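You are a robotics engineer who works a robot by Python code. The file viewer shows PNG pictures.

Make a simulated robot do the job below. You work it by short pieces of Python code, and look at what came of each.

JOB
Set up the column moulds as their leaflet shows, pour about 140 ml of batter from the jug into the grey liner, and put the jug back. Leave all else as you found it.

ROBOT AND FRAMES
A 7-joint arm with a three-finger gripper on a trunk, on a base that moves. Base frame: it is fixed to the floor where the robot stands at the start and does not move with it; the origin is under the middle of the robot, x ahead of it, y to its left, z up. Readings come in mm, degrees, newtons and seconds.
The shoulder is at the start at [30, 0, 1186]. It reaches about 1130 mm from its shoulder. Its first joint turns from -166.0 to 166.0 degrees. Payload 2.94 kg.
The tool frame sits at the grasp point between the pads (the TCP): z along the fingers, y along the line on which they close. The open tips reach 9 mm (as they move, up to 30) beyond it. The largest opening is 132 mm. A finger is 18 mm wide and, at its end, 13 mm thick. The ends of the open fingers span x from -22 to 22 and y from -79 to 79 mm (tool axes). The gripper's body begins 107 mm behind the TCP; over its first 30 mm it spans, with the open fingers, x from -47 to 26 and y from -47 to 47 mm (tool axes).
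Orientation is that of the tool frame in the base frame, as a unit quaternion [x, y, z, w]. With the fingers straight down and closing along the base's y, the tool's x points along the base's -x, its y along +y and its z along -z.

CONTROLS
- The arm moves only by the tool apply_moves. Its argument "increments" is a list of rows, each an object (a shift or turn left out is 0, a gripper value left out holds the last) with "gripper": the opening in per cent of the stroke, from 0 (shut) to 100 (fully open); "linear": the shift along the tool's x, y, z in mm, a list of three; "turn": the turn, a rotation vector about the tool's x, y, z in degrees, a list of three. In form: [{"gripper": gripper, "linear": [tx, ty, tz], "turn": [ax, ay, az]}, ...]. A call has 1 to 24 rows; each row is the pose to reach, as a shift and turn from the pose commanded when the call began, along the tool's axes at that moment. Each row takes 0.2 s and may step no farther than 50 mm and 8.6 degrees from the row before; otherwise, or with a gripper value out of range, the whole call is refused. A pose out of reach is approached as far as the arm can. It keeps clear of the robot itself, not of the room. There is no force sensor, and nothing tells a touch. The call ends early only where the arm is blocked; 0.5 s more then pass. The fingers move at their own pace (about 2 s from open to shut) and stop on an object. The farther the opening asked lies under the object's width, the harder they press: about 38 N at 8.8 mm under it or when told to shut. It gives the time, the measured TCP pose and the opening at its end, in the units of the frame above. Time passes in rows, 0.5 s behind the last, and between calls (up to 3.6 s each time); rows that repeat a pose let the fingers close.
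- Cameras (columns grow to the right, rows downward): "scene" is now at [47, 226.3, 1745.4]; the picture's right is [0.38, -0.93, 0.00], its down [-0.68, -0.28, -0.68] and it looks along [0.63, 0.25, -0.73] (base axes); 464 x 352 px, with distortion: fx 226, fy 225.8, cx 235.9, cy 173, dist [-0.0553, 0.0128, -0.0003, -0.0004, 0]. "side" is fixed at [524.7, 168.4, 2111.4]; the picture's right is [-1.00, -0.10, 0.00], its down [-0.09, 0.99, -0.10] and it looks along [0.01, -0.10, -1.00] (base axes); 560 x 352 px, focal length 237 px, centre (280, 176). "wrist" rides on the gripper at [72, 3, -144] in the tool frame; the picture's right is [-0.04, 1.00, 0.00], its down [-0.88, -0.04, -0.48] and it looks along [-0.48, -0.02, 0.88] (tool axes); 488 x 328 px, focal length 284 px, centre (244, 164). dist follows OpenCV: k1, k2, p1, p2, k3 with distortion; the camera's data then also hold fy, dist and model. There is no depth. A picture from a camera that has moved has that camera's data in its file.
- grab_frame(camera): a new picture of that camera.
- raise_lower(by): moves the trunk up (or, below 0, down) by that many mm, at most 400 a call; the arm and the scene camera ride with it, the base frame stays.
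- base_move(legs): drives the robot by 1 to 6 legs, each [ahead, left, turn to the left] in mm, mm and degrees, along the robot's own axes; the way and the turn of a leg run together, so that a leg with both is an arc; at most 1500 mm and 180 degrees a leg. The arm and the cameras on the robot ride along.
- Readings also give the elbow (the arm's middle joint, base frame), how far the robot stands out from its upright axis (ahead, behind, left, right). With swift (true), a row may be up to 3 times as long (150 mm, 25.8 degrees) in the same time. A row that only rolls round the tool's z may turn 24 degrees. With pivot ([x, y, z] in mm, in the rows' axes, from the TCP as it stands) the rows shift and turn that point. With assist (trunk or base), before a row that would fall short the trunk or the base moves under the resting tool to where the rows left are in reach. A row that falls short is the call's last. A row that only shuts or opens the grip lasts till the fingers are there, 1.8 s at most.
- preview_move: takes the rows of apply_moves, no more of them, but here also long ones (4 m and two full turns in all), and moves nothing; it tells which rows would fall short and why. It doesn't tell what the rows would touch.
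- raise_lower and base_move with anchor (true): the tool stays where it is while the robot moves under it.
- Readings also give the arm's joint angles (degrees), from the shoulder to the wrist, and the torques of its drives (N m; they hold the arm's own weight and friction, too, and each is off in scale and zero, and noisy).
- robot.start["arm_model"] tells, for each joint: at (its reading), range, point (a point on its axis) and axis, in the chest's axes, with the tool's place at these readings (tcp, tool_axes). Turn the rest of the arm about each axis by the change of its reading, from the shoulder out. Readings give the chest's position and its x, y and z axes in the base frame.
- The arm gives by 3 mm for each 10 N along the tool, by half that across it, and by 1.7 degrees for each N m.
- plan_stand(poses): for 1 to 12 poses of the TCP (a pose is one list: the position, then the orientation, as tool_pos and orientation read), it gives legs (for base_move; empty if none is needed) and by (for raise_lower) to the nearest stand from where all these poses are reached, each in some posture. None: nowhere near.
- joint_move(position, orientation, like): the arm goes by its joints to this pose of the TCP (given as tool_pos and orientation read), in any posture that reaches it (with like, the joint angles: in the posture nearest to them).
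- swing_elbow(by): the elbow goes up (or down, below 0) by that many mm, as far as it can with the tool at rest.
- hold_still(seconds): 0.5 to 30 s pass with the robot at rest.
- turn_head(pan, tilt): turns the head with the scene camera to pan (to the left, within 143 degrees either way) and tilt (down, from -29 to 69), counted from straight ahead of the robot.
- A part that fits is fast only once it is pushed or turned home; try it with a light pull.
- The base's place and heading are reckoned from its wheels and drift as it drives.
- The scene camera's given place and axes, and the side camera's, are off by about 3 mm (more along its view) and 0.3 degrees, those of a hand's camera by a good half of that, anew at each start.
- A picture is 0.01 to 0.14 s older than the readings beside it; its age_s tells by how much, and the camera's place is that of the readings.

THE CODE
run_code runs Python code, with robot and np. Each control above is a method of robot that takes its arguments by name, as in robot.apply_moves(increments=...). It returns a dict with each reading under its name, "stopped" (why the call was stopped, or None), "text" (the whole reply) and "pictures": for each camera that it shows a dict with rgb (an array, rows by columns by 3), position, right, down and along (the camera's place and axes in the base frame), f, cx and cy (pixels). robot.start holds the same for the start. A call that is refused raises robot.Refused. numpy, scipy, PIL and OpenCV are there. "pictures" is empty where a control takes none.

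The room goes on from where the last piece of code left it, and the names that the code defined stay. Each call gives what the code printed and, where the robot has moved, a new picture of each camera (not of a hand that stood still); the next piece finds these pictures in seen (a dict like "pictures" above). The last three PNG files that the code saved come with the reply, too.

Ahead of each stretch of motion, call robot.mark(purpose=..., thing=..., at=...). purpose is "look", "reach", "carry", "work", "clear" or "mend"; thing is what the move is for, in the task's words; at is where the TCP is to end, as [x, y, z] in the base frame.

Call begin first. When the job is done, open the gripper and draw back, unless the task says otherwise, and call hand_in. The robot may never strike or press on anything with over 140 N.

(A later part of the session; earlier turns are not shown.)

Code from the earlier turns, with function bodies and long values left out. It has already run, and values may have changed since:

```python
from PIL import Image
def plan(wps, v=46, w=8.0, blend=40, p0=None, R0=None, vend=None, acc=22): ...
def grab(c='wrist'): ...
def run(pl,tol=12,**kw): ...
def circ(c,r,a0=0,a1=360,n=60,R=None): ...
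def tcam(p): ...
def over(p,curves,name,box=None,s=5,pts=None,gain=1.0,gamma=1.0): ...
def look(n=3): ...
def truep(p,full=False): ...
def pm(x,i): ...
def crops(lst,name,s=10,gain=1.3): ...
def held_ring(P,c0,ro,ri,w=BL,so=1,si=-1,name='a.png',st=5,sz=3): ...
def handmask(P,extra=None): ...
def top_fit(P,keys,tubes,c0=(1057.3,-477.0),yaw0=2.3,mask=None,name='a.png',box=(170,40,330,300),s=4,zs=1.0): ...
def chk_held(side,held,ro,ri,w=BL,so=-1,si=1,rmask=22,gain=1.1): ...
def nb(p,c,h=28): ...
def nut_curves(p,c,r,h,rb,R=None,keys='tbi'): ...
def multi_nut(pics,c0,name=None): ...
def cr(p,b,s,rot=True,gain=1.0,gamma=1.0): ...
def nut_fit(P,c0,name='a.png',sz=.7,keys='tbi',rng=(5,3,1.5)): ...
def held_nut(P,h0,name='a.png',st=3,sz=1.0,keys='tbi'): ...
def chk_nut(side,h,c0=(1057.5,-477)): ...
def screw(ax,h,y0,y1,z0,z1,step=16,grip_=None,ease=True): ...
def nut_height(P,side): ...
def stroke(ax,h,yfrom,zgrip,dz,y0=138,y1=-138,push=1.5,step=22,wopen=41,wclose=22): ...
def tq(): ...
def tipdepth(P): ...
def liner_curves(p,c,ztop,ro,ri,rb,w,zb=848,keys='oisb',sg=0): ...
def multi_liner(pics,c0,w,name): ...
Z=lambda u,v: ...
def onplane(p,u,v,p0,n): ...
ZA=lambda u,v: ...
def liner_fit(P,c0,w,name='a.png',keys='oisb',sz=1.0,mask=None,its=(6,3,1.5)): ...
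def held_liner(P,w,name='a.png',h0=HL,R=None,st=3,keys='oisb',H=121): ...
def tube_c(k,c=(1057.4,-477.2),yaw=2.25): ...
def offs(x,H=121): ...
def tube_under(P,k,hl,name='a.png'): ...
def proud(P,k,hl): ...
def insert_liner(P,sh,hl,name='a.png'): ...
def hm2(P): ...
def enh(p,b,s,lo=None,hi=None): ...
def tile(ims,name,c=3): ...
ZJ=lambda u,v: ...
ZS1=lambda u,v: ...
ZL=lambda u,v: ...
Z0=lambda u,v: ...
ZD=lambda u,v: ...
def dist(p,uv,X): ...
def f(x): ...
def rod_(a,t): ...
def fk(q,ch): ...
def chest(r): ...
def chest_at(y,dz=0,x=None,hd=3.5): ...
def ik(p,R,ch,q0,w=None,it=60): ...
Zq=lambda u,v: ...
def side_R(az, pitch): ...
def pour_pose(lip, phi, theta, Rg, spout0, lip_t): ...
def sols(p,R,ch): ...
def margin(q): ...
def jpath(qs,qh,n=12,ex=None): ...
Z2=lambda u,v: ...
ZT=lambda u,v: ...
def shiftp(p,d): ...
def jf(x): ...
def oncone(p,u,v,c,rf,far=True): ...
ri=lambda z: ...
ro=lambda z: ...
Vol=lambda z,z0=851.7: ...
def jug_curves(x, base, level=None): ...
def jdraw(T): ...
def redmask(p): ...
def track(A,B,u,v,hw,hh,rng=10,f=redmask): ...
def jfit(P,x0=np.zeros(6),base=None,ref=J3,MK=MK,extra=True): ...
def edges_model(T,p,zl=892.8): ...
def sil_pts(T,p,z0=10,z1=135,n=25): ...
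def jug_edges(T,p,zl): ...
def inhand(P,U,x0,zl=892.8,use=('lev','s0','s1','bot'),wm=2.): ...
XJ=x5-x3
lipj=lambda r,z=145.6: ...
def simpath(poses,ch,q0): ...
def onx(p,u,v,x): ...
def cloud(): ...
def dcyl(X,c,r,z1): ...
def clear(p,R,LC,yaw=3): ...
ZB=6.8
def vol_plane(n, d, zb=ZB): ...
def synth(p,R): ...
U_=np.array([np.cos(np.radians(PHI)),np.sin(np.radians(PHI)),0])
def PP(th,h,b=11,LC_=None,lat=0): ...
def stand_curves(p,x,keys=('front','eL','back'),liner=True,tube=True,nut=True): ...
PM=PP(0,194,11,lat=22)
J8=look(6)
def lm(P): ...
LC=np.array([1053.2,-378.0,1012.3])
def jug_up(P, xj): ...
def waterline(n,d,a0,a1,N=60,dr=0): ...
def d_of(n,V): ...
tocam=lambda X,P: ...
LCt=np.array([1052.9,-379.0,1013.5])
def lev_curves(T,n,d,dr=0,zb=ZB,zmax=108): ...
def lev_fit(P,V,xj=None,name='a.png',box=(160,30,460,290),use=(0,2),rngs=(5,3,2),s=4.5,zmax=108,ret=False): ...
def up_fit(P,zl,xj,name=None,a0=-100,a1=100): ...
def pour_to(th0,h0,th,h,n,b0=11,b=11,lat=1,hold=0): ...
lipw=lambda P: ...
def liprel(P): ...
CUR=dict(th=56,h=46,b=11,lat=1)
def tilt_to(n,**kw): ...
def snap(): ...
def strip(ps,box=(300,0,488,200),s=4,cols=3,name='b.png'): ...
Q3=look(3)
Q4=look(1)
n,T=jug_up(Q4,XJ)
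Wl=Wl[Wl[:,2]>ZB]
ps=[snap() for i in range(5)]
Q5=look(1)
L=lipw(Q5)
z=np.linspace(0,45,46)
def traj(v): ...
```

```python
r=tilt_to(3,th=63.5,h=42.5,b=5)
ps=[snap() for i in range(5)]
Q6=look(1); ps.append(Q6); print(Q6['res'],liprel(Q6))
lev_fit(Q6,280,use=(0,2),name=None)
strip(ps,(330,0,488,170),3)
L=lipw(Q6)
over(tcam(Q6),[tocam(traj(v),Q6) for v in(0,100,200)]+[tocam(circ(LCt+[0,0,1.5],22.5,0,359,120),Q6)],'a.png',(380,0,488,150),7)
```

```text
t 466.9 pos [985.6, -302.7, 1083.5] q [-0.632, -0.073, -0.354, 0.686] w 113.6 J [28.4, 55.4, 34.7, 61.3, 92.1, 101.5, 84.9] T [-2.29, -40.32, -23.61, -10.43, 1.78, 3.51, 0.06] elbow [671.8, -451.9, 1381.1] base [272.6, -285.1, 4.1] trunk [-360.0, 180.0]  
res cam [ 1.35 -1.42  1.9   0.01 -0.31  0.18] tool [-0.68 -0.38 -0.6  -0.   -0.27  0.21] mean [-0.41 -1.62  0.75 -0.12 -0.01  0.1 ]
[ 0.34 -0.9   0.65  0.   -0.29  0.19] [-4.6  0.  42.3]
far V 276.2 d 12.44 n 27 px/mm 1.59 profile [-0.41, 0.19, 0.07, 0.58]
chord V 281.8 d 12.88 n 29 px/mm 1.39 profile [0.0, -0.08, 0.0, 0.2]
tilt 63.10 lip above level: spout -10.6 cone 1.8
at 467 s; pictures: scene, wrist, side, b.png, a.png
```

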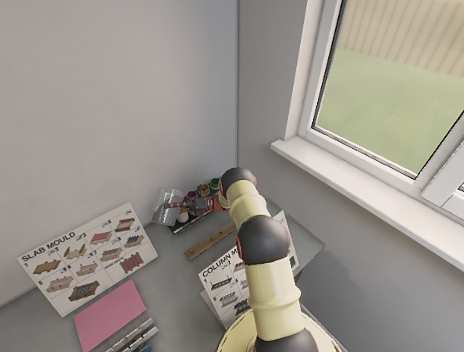

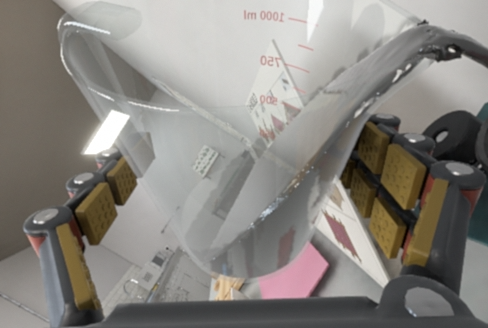

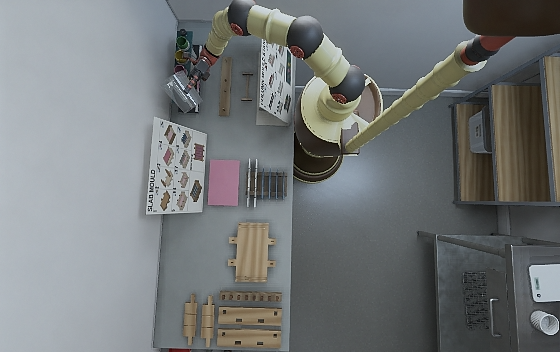

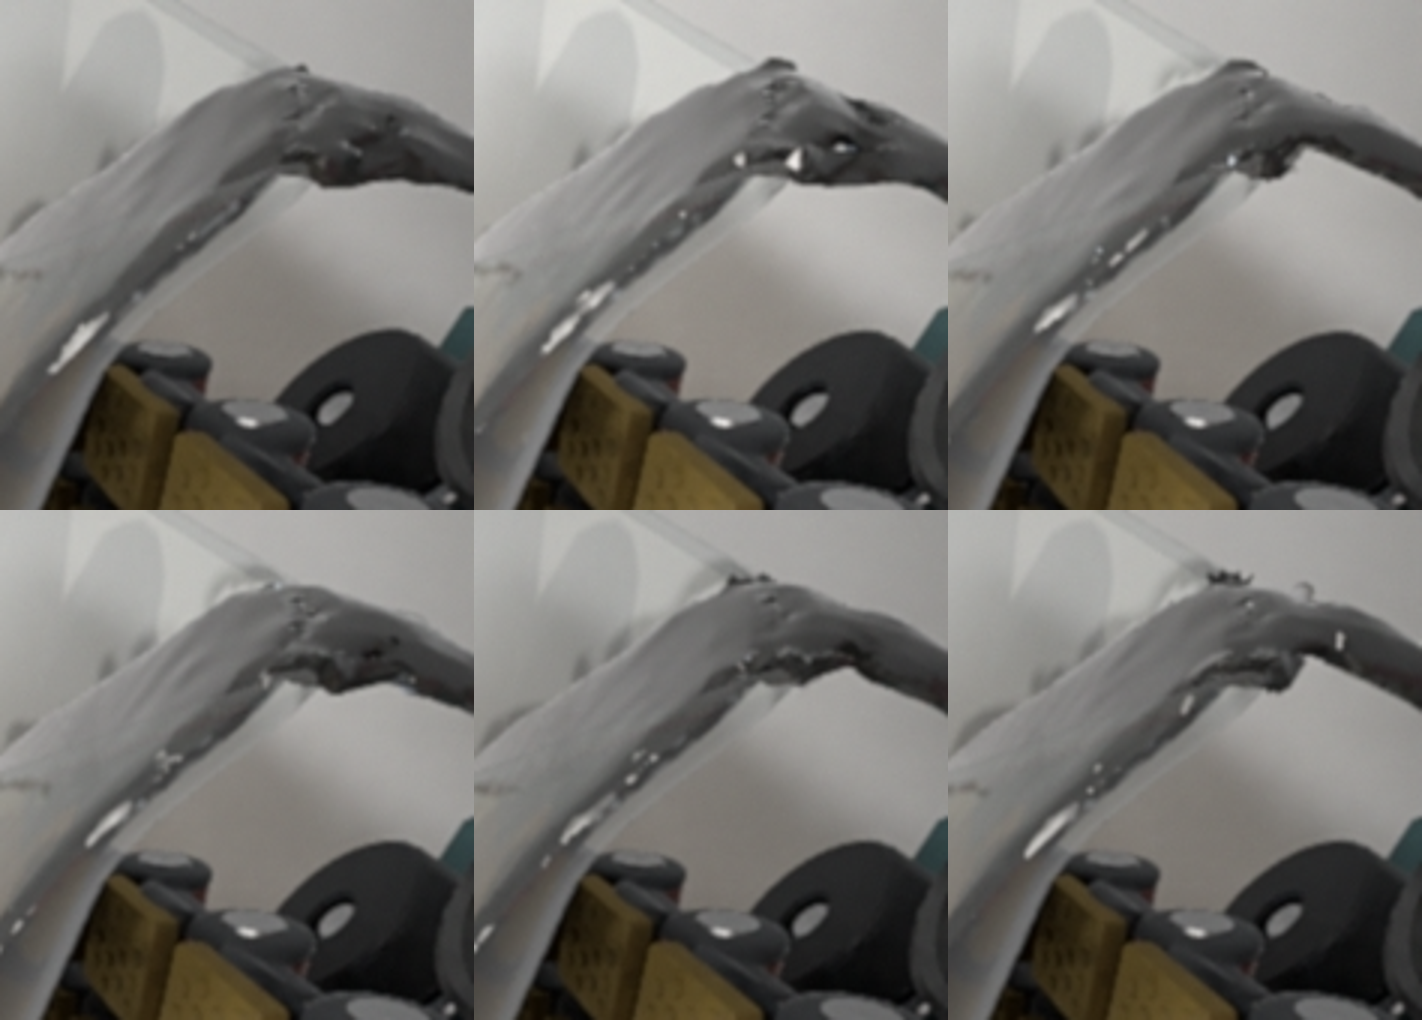

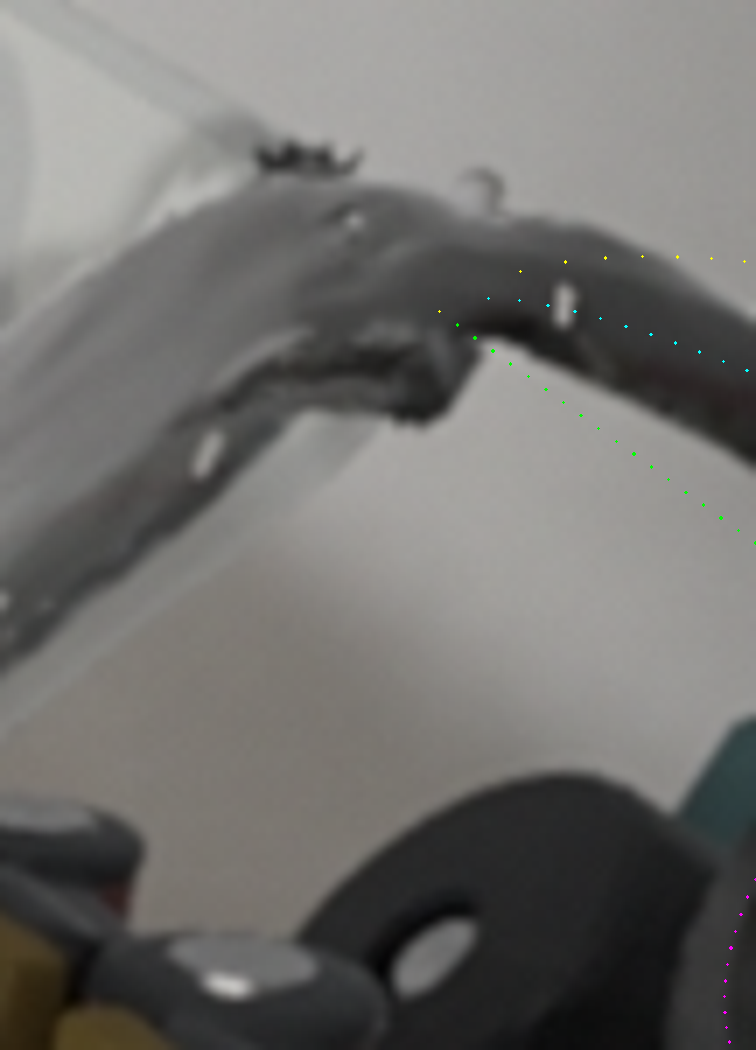

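```python
Q7=look(1); print(Q7['res'],liprel(Q7))
lev_fit(Q7,255,use=(0,2),rngs=(8,4,2),name='a.png',box=(160,0,488,300),s=4)
SDa=grab('side'); Sa=grab('scene')
im=Image.new('RGB',(1600,800)); im.paste(enh(Sa,(140,170,220,250),10),(0,0)); im.paste(enh(SDa,(145,45,225,125),10),(800,0)); im.save('b.png')
def Veq(th,head):
    n=np.array([-np.sin(np.radians(th)),0,np.cos(np.radians(th))]); return vol_plane(n,n@[71.3,0,145.6]+head)
for th in(63,64,65,66,67,68,69,70): print(th,[round(Veq(th,h)) for h in(4,5,6,8,10)])
```

```text
res cam [ 1.45 -1.42  1.88 -0.   -0.31  0.17] tool [-0.68 -0.38 -0.6  -0.   -0.27  0.21] mean [-0.33 -1.57  0.59 -0.13 -0.06  0.11]
[ 0.39 -0.9   0.64 -0.   -0.29  0.19] [-4.5 -0.  42.3]
far V 257.8 d 10.95 n 28 px/mm 1.60 profile [-0.45, 0.17, 0.33, 0.08]
chord V 260.3 d 11.15 n 27 px/mm 1.40 profile [0.31, 0.0, -0.07, 0.13]
tilt 63.10 lip above level: spout -8.9 cone 3.5
63 [207, 218, 229, 252, 276]
64 [188, 199, 210, 232, 256]
65 [171, 181, 191, 213, 236]
66 [154, 163, 173, 195, 217]
67 [138, 147, 156, 177, 198]
68 [122, 131, 140, 159, 180]
69 [107, 116, 124, 143, 163]
70 [93, 101, 109, 127, 146]
at 472 s; pictures: a.png, b.png
```

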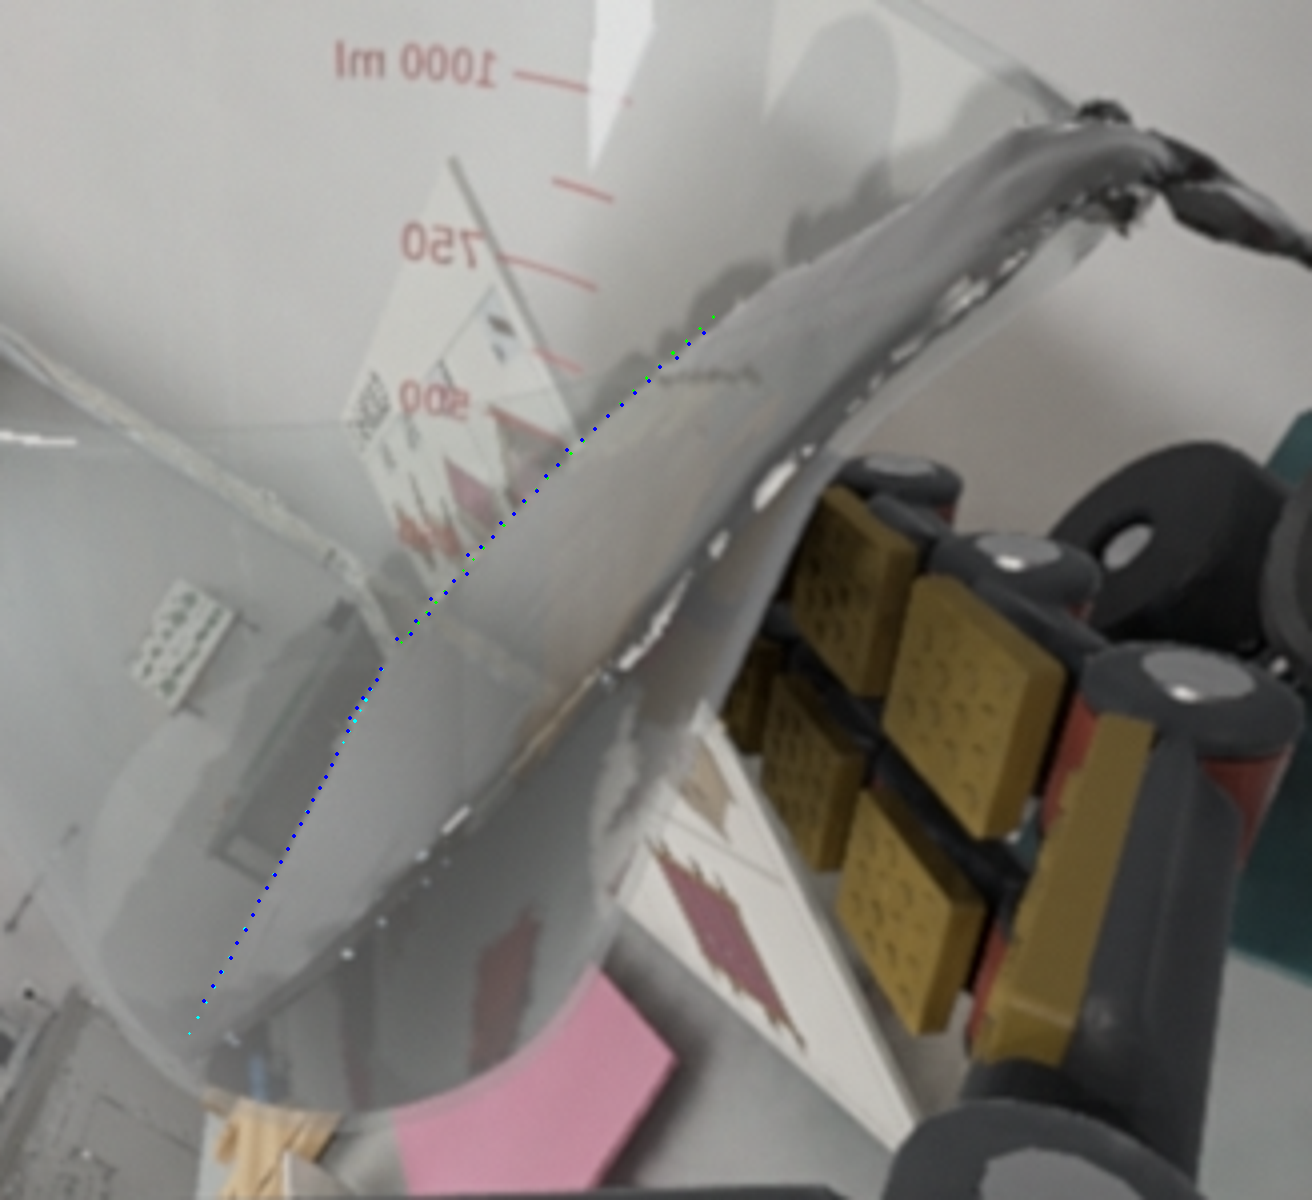

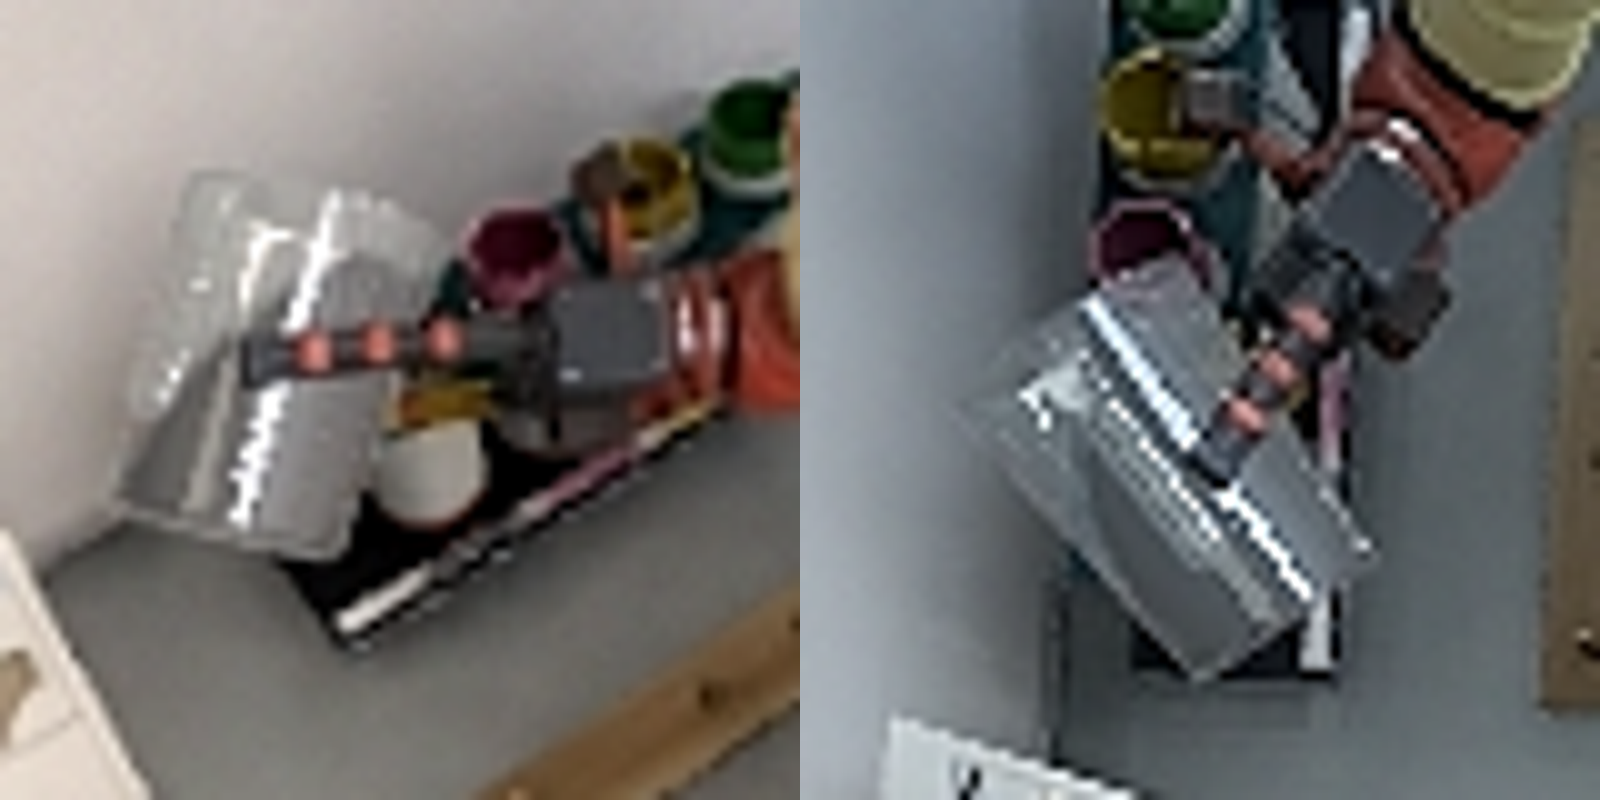

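```python
r=tilt_to(16,th=66.8,h=40,b=5.5)
ps=[snap() for i in range(2)]
Q8=look(1); ps.append(Q8); print(Q8['res'],liprel(Q8))
lev_fit(Q8,220,use=(0,2),rngs=(8,4,2),name='b.png',box=(160,0,488,300),s=4)
L=lipw(Q8)
over(tcam(Q8),[tocam(traj(v),Q8) for v in(0,100,200)]+[tocam(circ(LCt+[0,0,1.5],22.5,0,359,120),Q8)],'a.png',(380,0,488,150),5)
```

```text
t 475.3 pos [985.3, -304.8, 1086.9] q [-0.624, -0.052, -0.343, 0.7] w 113.6 J [28.5, 55.7, 34.4, 61.7, 93.1, 102.4, 87.6] T [-2.5, -38.71, -22.76, -10.15, 1.52, 3.39, -0.03] elbow [670.8, -451.3, 1379.9] base [272.6, -285.1, 4.1] trunk [-360.0, 180.0]  
res cam [ 0.07 -3.55  1.19 -0.2  -0.09  0.09] tool [-1.84 -1.44 -0.18 -0.12 -0.16  0.18] mean [-0.44 -1.73  0.59 -0.15 -0.1   0.13]
[-0.88 -2.5   0.5  -0.16 -0.12  0.13] [-4.6  2.2 39.6]
far V 223.2 d 4.17 n 25 px/mm 1.65 profile [-0.17, 0.03, 0.43, -0.12]
chord V 226.1 d 4.41 n 29 px/mm 1.40 profile [-0.08, 0.07, 0.07, 0.0]
tilt 66.38 lip above level: spout -11.4 cone 1.3
at 476 s; pictures: scene, wrist, side, b.png, a.png
```

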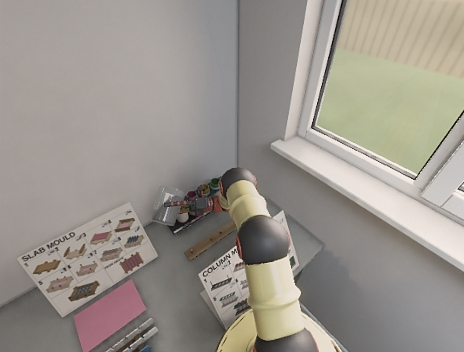

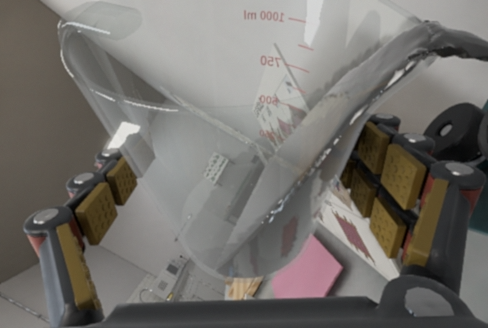

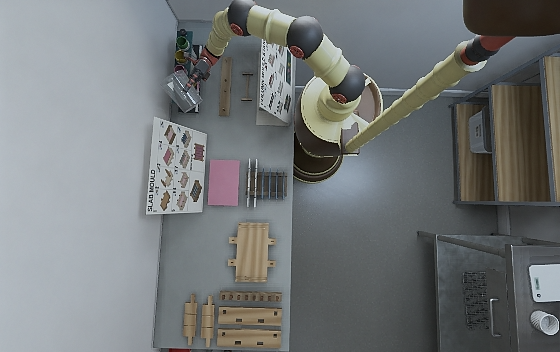

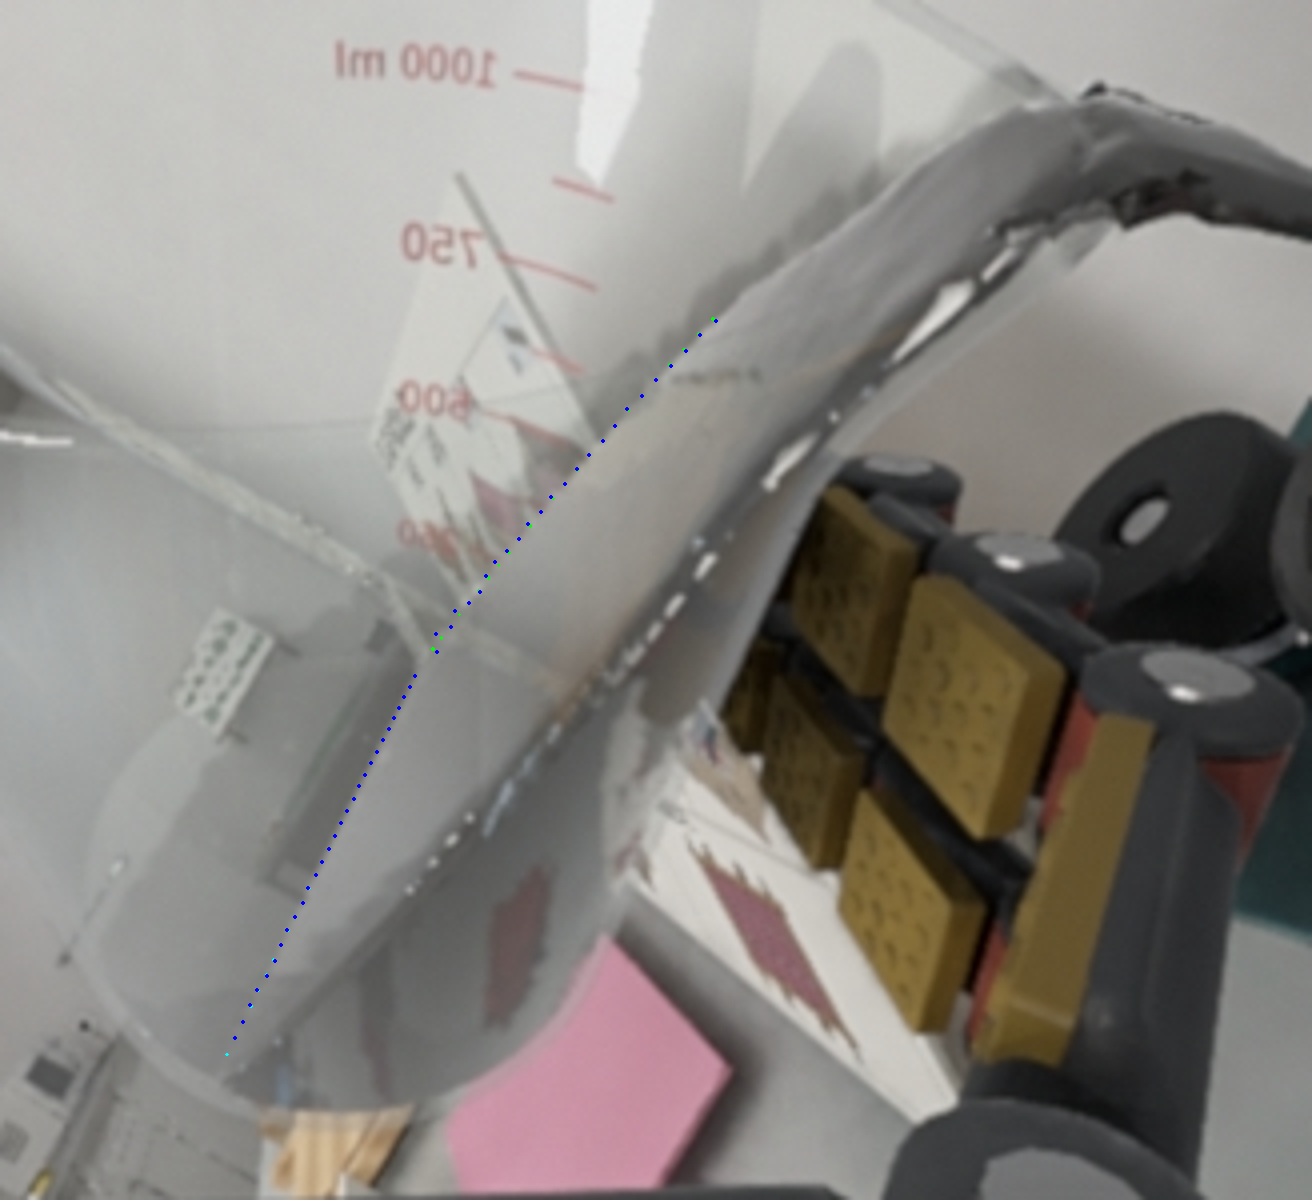

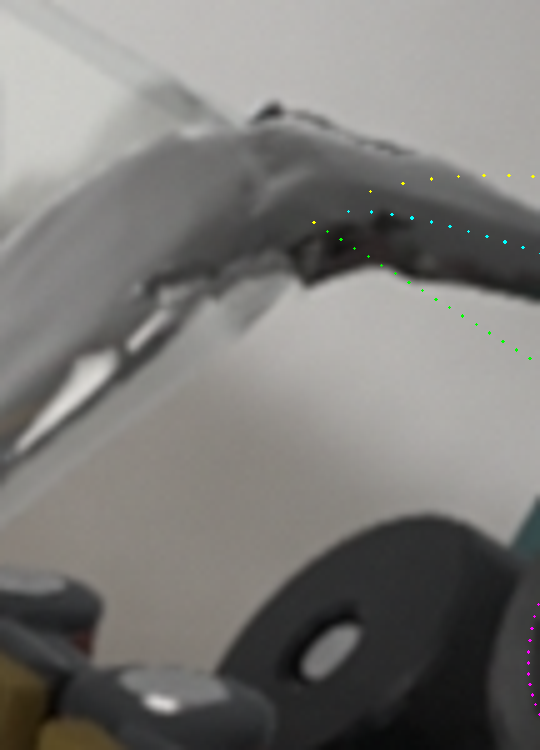

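```python
import io,contextlib
def estV(Vg,rngs=(5,3,2)):
    with contextlib.redirect_stdout(io.StringIO()):
        P=look(1); o=lev_fit(P,Vg,use=(0,2),rngs=rngs,name=None)
    return P,o
P,o=estV(197,(8,4,2)); print('start',o); LOG=[P]
assert abs(o[0]-o[1])<12 and 180<np.mean(o)<215
V=np.mean(o)
r=tilt_to(12,th=69.6,h=38.5,b=5.5)
t0=r['time_s']; V-=22; hist=[]
try:
    for i in range(45):
        P,o=estV(V,(8,4,2) if i==0 else(4,3,2)); LOG.append(P)
        V=np.mean(o) if abs(o[0]-o[1])<8 else min(max(o),V)-0.7
        hist.append(V); print(i,np.round(o,1),round(V,1))
        if np.mean(hist[-2:])<=151.3: break
finally:
    pl=[(*PP(t,h,5.5,lat=1),None) for t,h in((65.5,40.5),(61.5,43.5),(58.5,46),(57,47.5))]
    robot.mark(purpose='work',thing='stop the pour into the grey liner',at=[float(x) for x in pl[-1][0]])
    r=run(pl,tol=22); CUR.update(th=57,h=47.5,b=5.5)
print('dt',r['time_s']-t0)
ps=[snap() for i in range(3)]
strip([LOG[1],LOG[len(LOG)//2],LOG[-1]]+ps,(330,0,488,170),3)
Q9=look(2); lev_fit(Q9,150,use=(0,2),rngs=(8,4,2),name='a.png',box=(160,0,488,300),s=4)
```

```text
start [np.float64(195.4893402761476), np.float64(200.2708134607819)]
t 481.8 pos [986.7, -305.8, 1089.8] q [-0.618, -0.033, -0.333, 0.711] w 113.6 J [28.4, 56.1, 34.1, 61.9, 94.2, 103.2, 89.9] T [-3.2, -37.74, -22.85, -9.54, 1.56, 3.23, -0.09] elbow [673.7, -453.2, 1377.1] base [272.6, -285.1, 4.1] trunk [-360.0, 180.0]  
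0 [176.6 182. ] 179.3
1 [176.1 181.6] 178.9
2 [175.3 181.1] 178.2
3 [175.2 179.9] 177.5
4 [173.9 178.9] 176.4
5 [171.  177.7] 174.3
6 [171.5 176.3] 173.9
7 [169.8 175.4] 172.6
8 [168.7 174.8] 171.7
9 [167.9 173.8] 170.9
10 [166.9 173.2] 170.1
11 [166.2 172.1] 169.1
12 [165.4 171.5] 168.4
13 [164.1 170.1] 167.1
14 [163.1 169. ] 166.0
15 [163.  168.5] 165.7
16 [162.3 167.9] 165.1
17 [161.2 166.8] 164.0
18 [163.1 166.2] 164.6
19 [160.5 165.8] 163.1
20 [158.9 165.7] 162.3
21 [158.4 163.8] 161.1
22 [158.  163.3] 160.7
23 [156.2 162.2] 159.2
24 [156.9 161.5] 159.2
25 [156.2 161.6] 158.9
26 [156.5 161.2] 158.9
27 [154.9 160.9] 157.9
28 [155.2 161. ] 158.1
29 [154.  160.4] 157.2
30 [154.1 160.5] 157.3
31 [154.  159.6] 156.8
32 [152.4 159.6] 156.0
33 [152.2 159.4] 155.8
34 [153.6 159.4] 156.5
35 [152.6 159.6] 156.1
36 [153.9 159.5] 156.7
37 [153.4 159.6] 156.5
38 [152.3 159.8] 156.1
39 [153.2 159.3] 156.3
40 [153.3 159.4] 156.4
41 [151.9 159.4] 155.7
42 [153.4 159.3] 156.4
43 [152.6 159.7] 156.2
44 [153.7 159.6] 156.6
t 487.0 pos [983.8, -301.1, 1077.7] q [-0.649, -0.109, -0.371, 0.655] w 113.6 J [28.6, 54.2, 35.3, 61.5, 89.7, 99.0, 79.9] T [-3.26, -38.53, -22.93, -10.1, 1.78, 3.33, -0.06] elbow [672.8, -448.0, 1387.7] base [272.6, -285.1, 4.1] trunk [-360.0, 180.0]  
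dt 5.199999999999989
res cam [-0.18 -3.6   0.76  0.15  0.28  0.07] tool [-0.42 -1.23 -0.35  0.07  0.29  0.08] mean [-0.86 -2.2   0.61 -0.22  0.12  0.08]
far V 146.5 d 5.86 n 39 px/mm 1.96 profile [0.05, 0.3, -0.26, 0.0]
chord V 147.8 d 6.01 n 25 px/mm 1.55 profile [0.07, -0.03, -0.28, -0.03]
tilt 57.05 lip above level: spout 13.3 cone 25.1
at 488 s; pictures: scene, wrist, side, b.png, a.png
```

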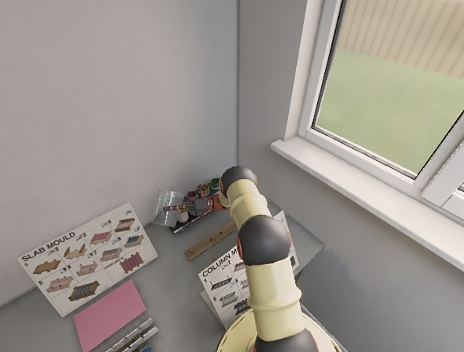

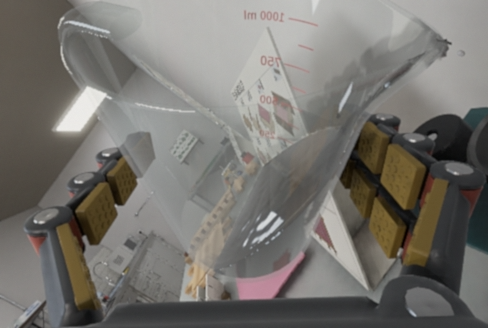

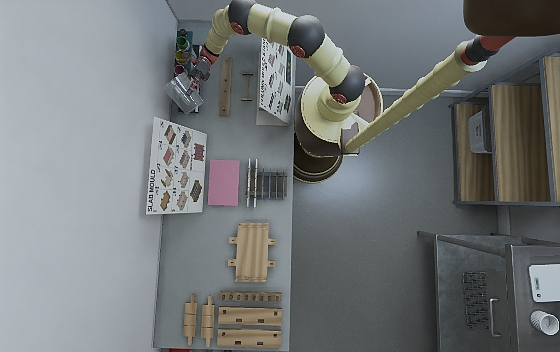

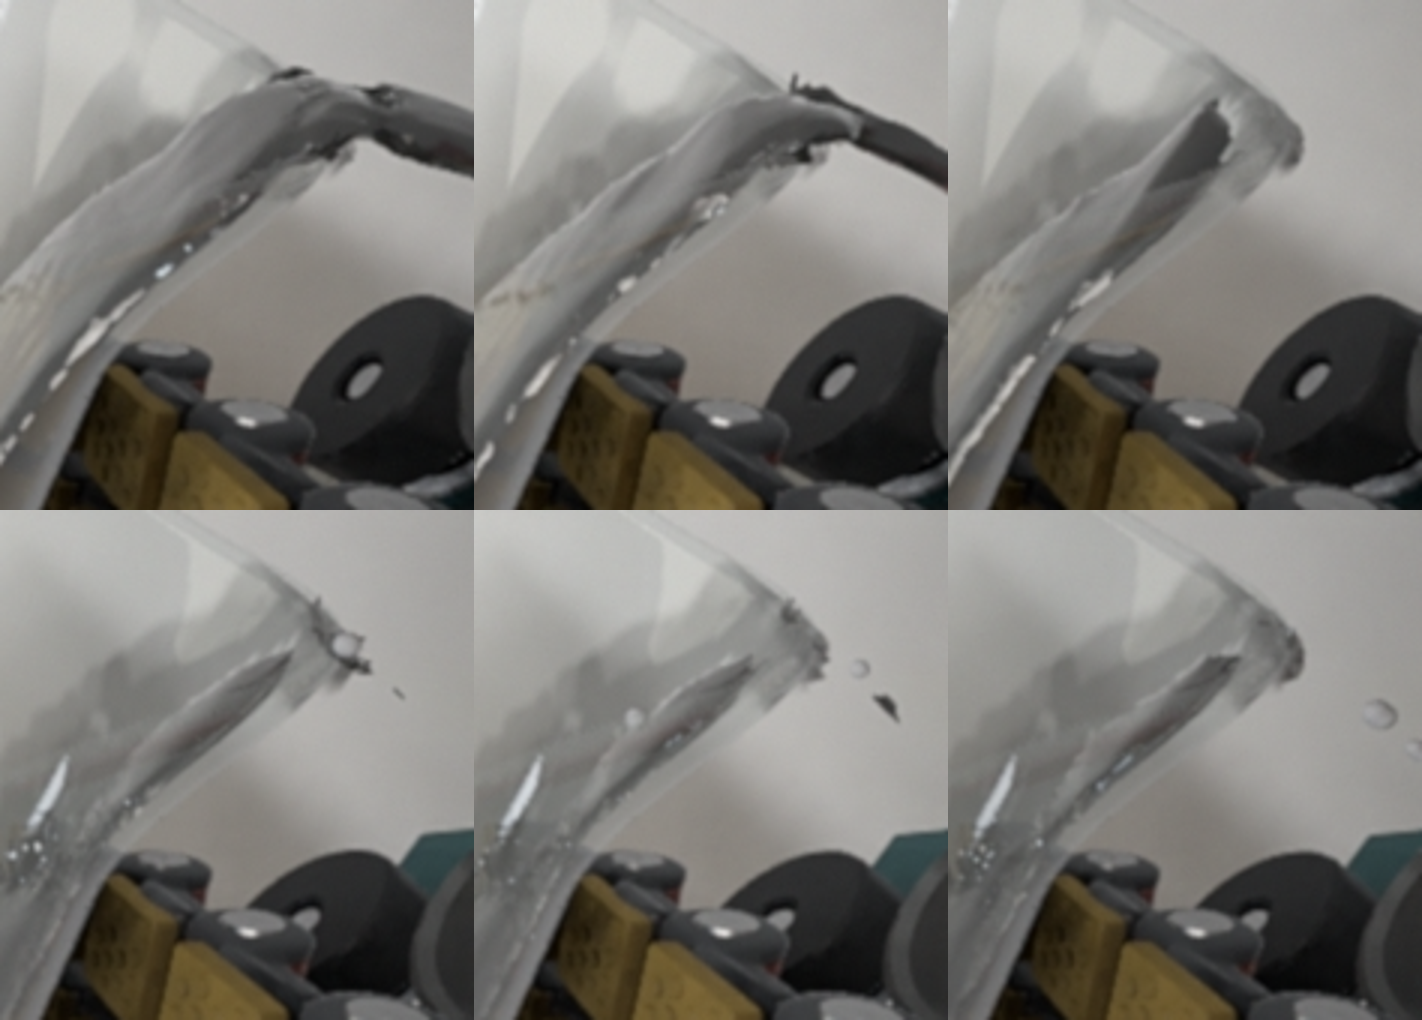

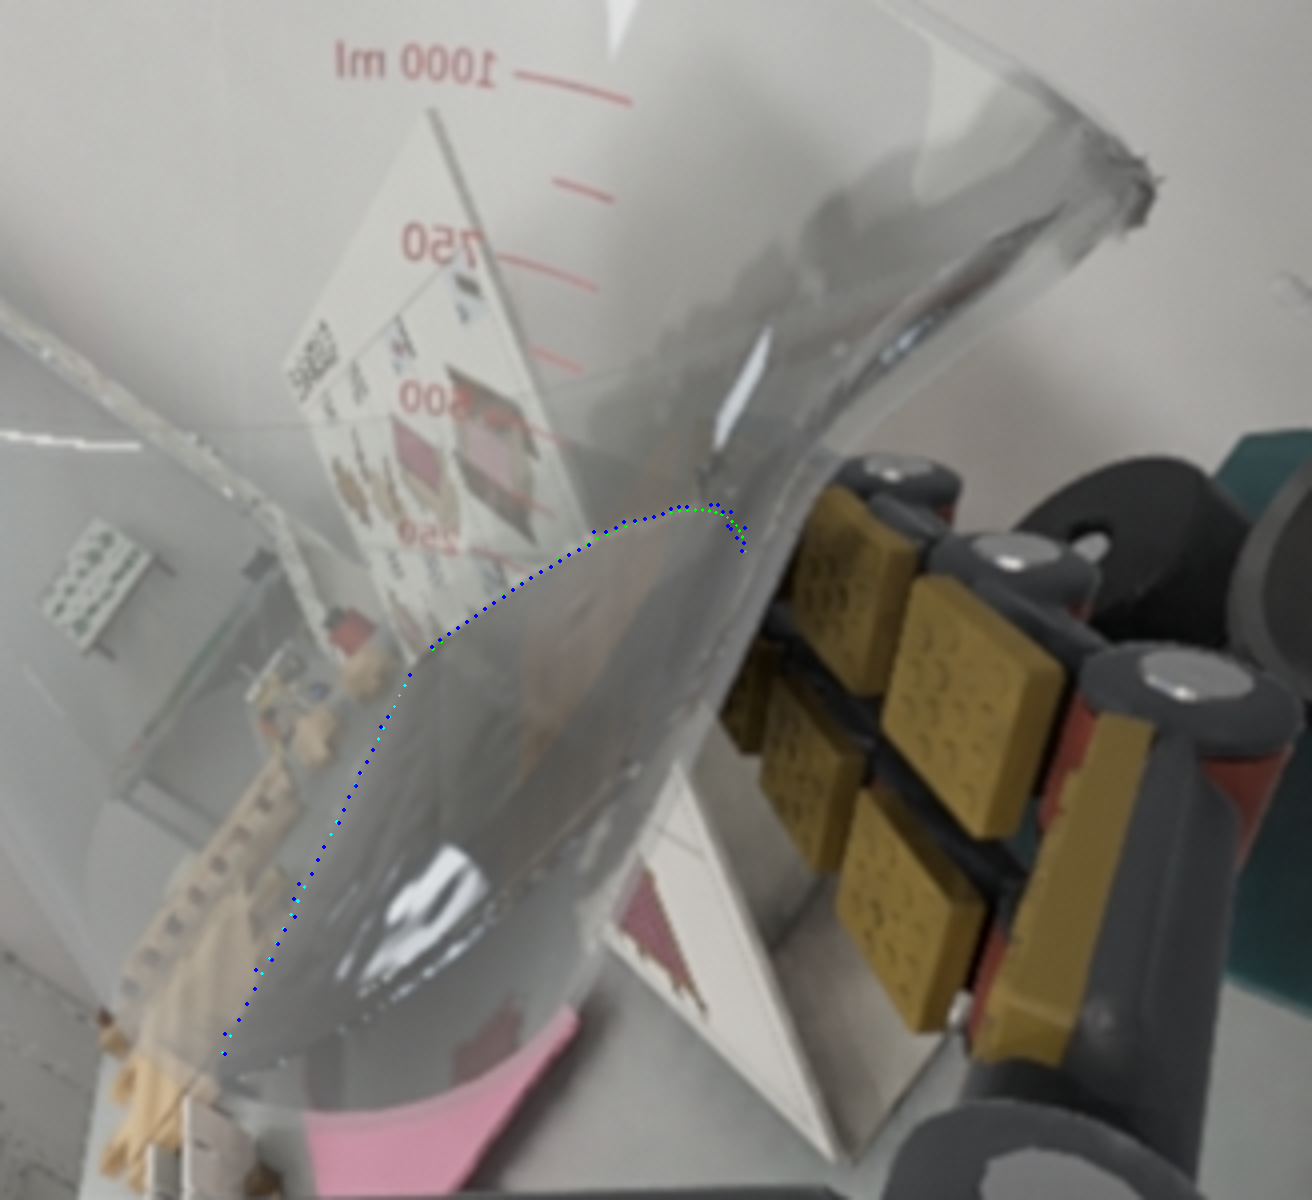

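```python
ps=[snap() for i in range(6)]
strip(ps,(330,0,488,170),3)
Q10=look(2); lev_fit(Q10,150,use=(0,2),rngs=(8,4,2),name='a.png',box=(160,0,488,300),s=4); print(liprel(Q10))
```

```text
res cam [-0.18 -3.6   0.75  0.14  0.28  0.07] tool [-0.42 -1.23 -0.35  0.07  0.29  0.08] mean [-0.78 -2.23  0.55 -0.18  0.14  0.08]
far V 146.5 d 5.86 n 39 px/mm 1.94 profile [0.3, 0.21, -0.26, 0.0]
chord V 150.6 d 6.35 n 28 px/mm 1.52 profile [0.49, -0.62, -0.39, -0.53]
tilt 57.05 lip above level: spout 13.0 cone 24.8
[-4.5  1.8 46. ]
at 488 s; pictures: b.png, a.png
```

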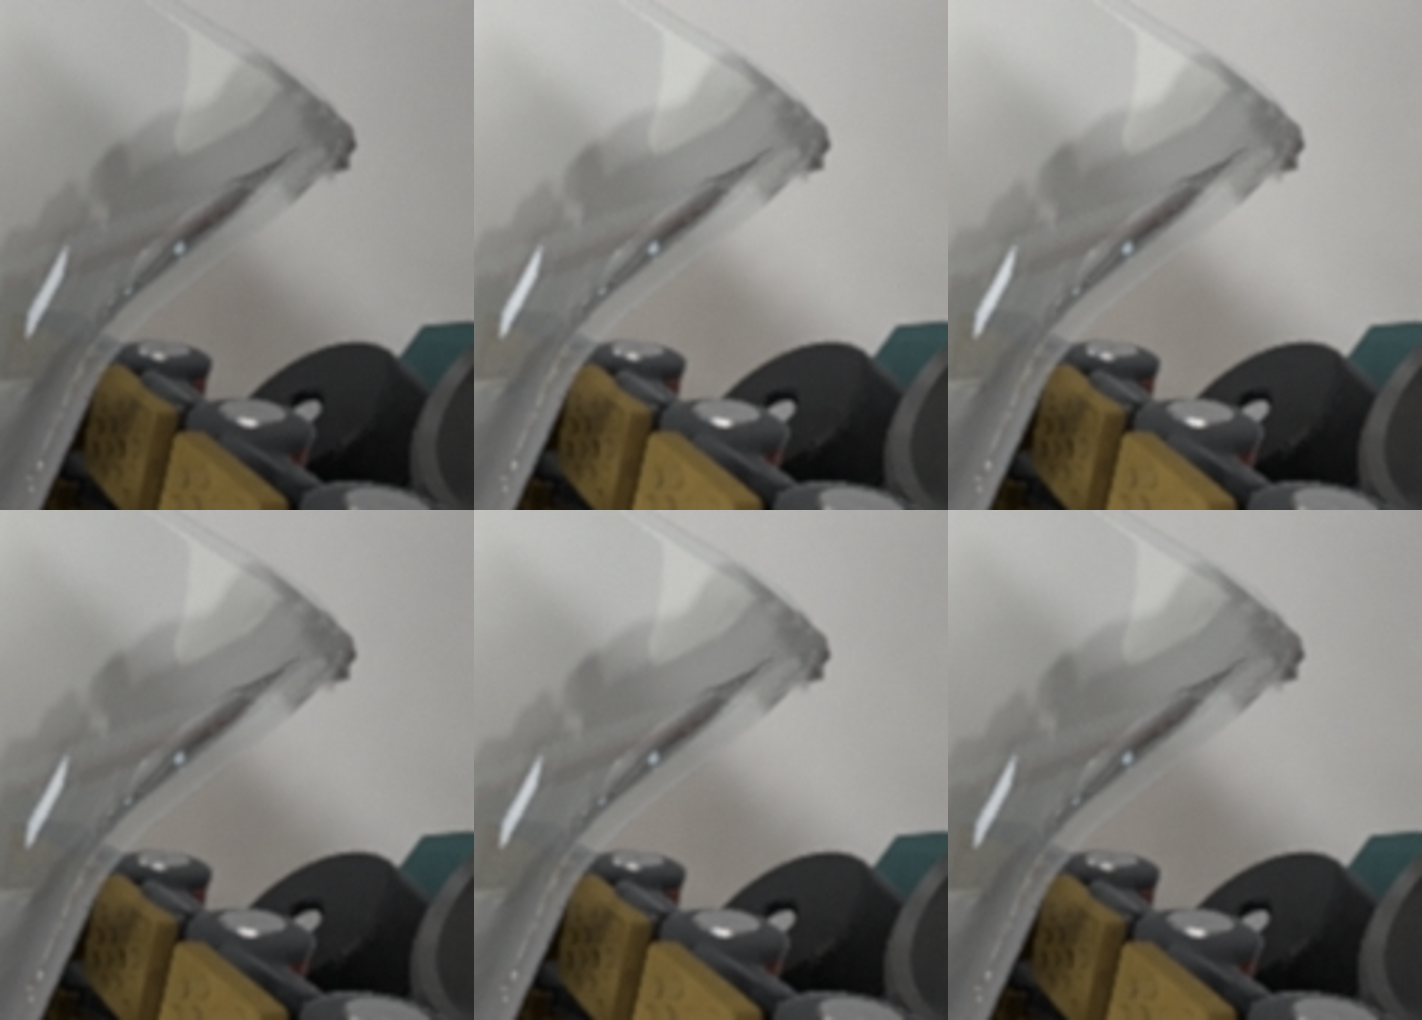

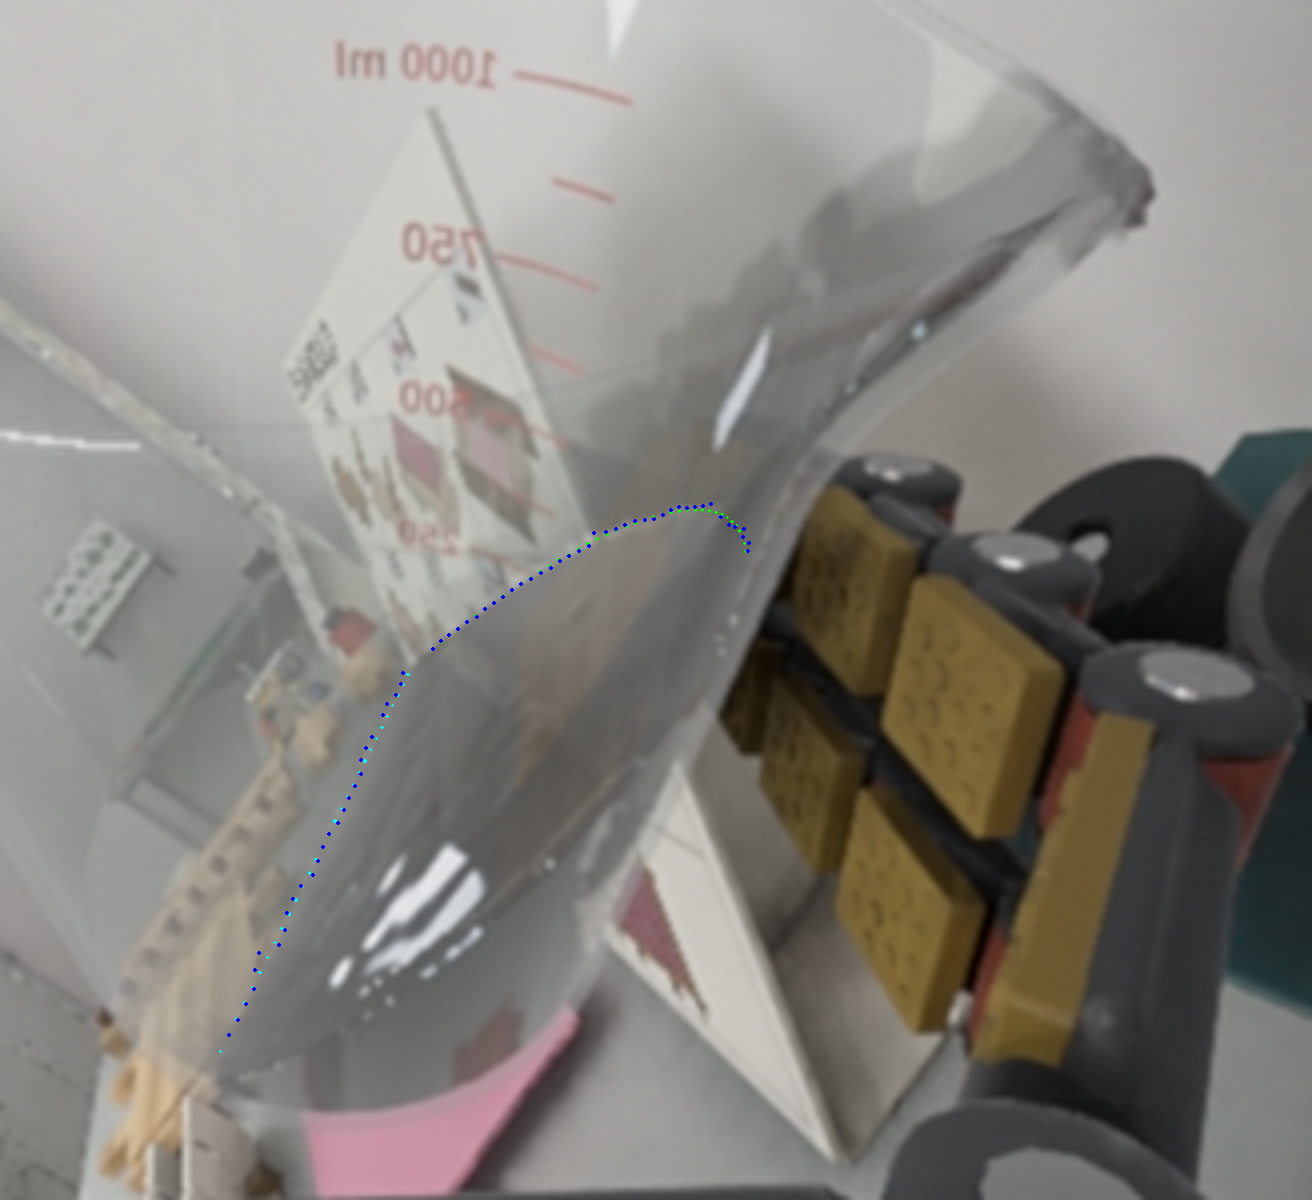

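```python
w=[PP(48,67,6,lat=1),PP(32,116,7,lat=3),PP(16,161,9,lat=9),PM]
pl=plan(w,v=22,w=3.3,acc=7,blend=30)
for a,b,_ in pl[:8]: print(clear(a,b,LC))
robot.mark(purpose='carry',thing='jug',at=[float(x) for x in PM[0]])
r=run(pl,tol=22)
K1_=look(6); print(K1_['res']); K1t=truep(K1_,True)
Image.fromarray(K1_['rgb']).resize((1464,984),Image.BICUBIC).save('a.png')
im=Image.new('RGB',(1800,900)); im.paste(enh(J8,(290,210,390,310),9,0,160),(0,0)); im.paste(enh(K1_,(290,210,390,310),9,0,160),(900,0)); im.save('b.png')
```

```text
fin L10 N17 P21 body L50 N96 P52 cam L53 N120 P76 jug L44 N39 P43 wall 79 ymax 169
 fin L11 N18 P23 body L52 N97 P54 cam L57 N123 P82 jug L47 N40 P42 wall 79 ymax 169
 fin L14 N19 P26 body L54 N99 P57 cam L65 N127 P90 jug L50 N41 P42 wall 81 ymax 169
 fin L17 N21 P30 body L56 N101 P61 cam L73 N132 P100 jug L54 N43 P41 wall 82 ymax 168
 fin L20 N23 P37 body L60 N105 P66 cam L83 N138 P110 jug L57 N44 P41 wall 83 ymax 167
 fin L24 N28 P45 body L64 N109 P72 cam L93 N146 P121 jug L60 N46 P40 wall 85 ymax 165
 fin L28 N33 P53 body L69 N113 P78 cam L104 N153 P132 jug L62 N46 P39 wall 86 ymax 163
 fin L33 N40 P60 body L74 N118 P84 cam L115 N161 P143 jug L64 N47 P39 wall 88 ymax 163
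t 492.3 pos [982.8, -331.3, 1134.3] q [0.696, 0.433, 0.486, -0.303] w 113.6 J [29.9, 29.8, 40.6, 70.4, 77.2, 74.5, 40.7] T [-3.82, -34.55, -23.98, -12.25, 2.02, 2.66, 0.0] elbow [602.9, -431.8, 1525.6] base [272.6, -285.1, 4.1] trunk [-360.0, 180.0]  
res cam [-0.17 -1.48  2.81  0.02  0.12 -0.04] tool [-2.45 -0.04  0.13 -0.08  0.1  -0.19] mean [-0.83 -2.06  0.65 -0.15  0.14  0.05]
[-1.31 -0.76  1.47 -0.03  0.11 -0.11]
at 492 s; pictures: scene, wrist, side, a.png, b.png
```

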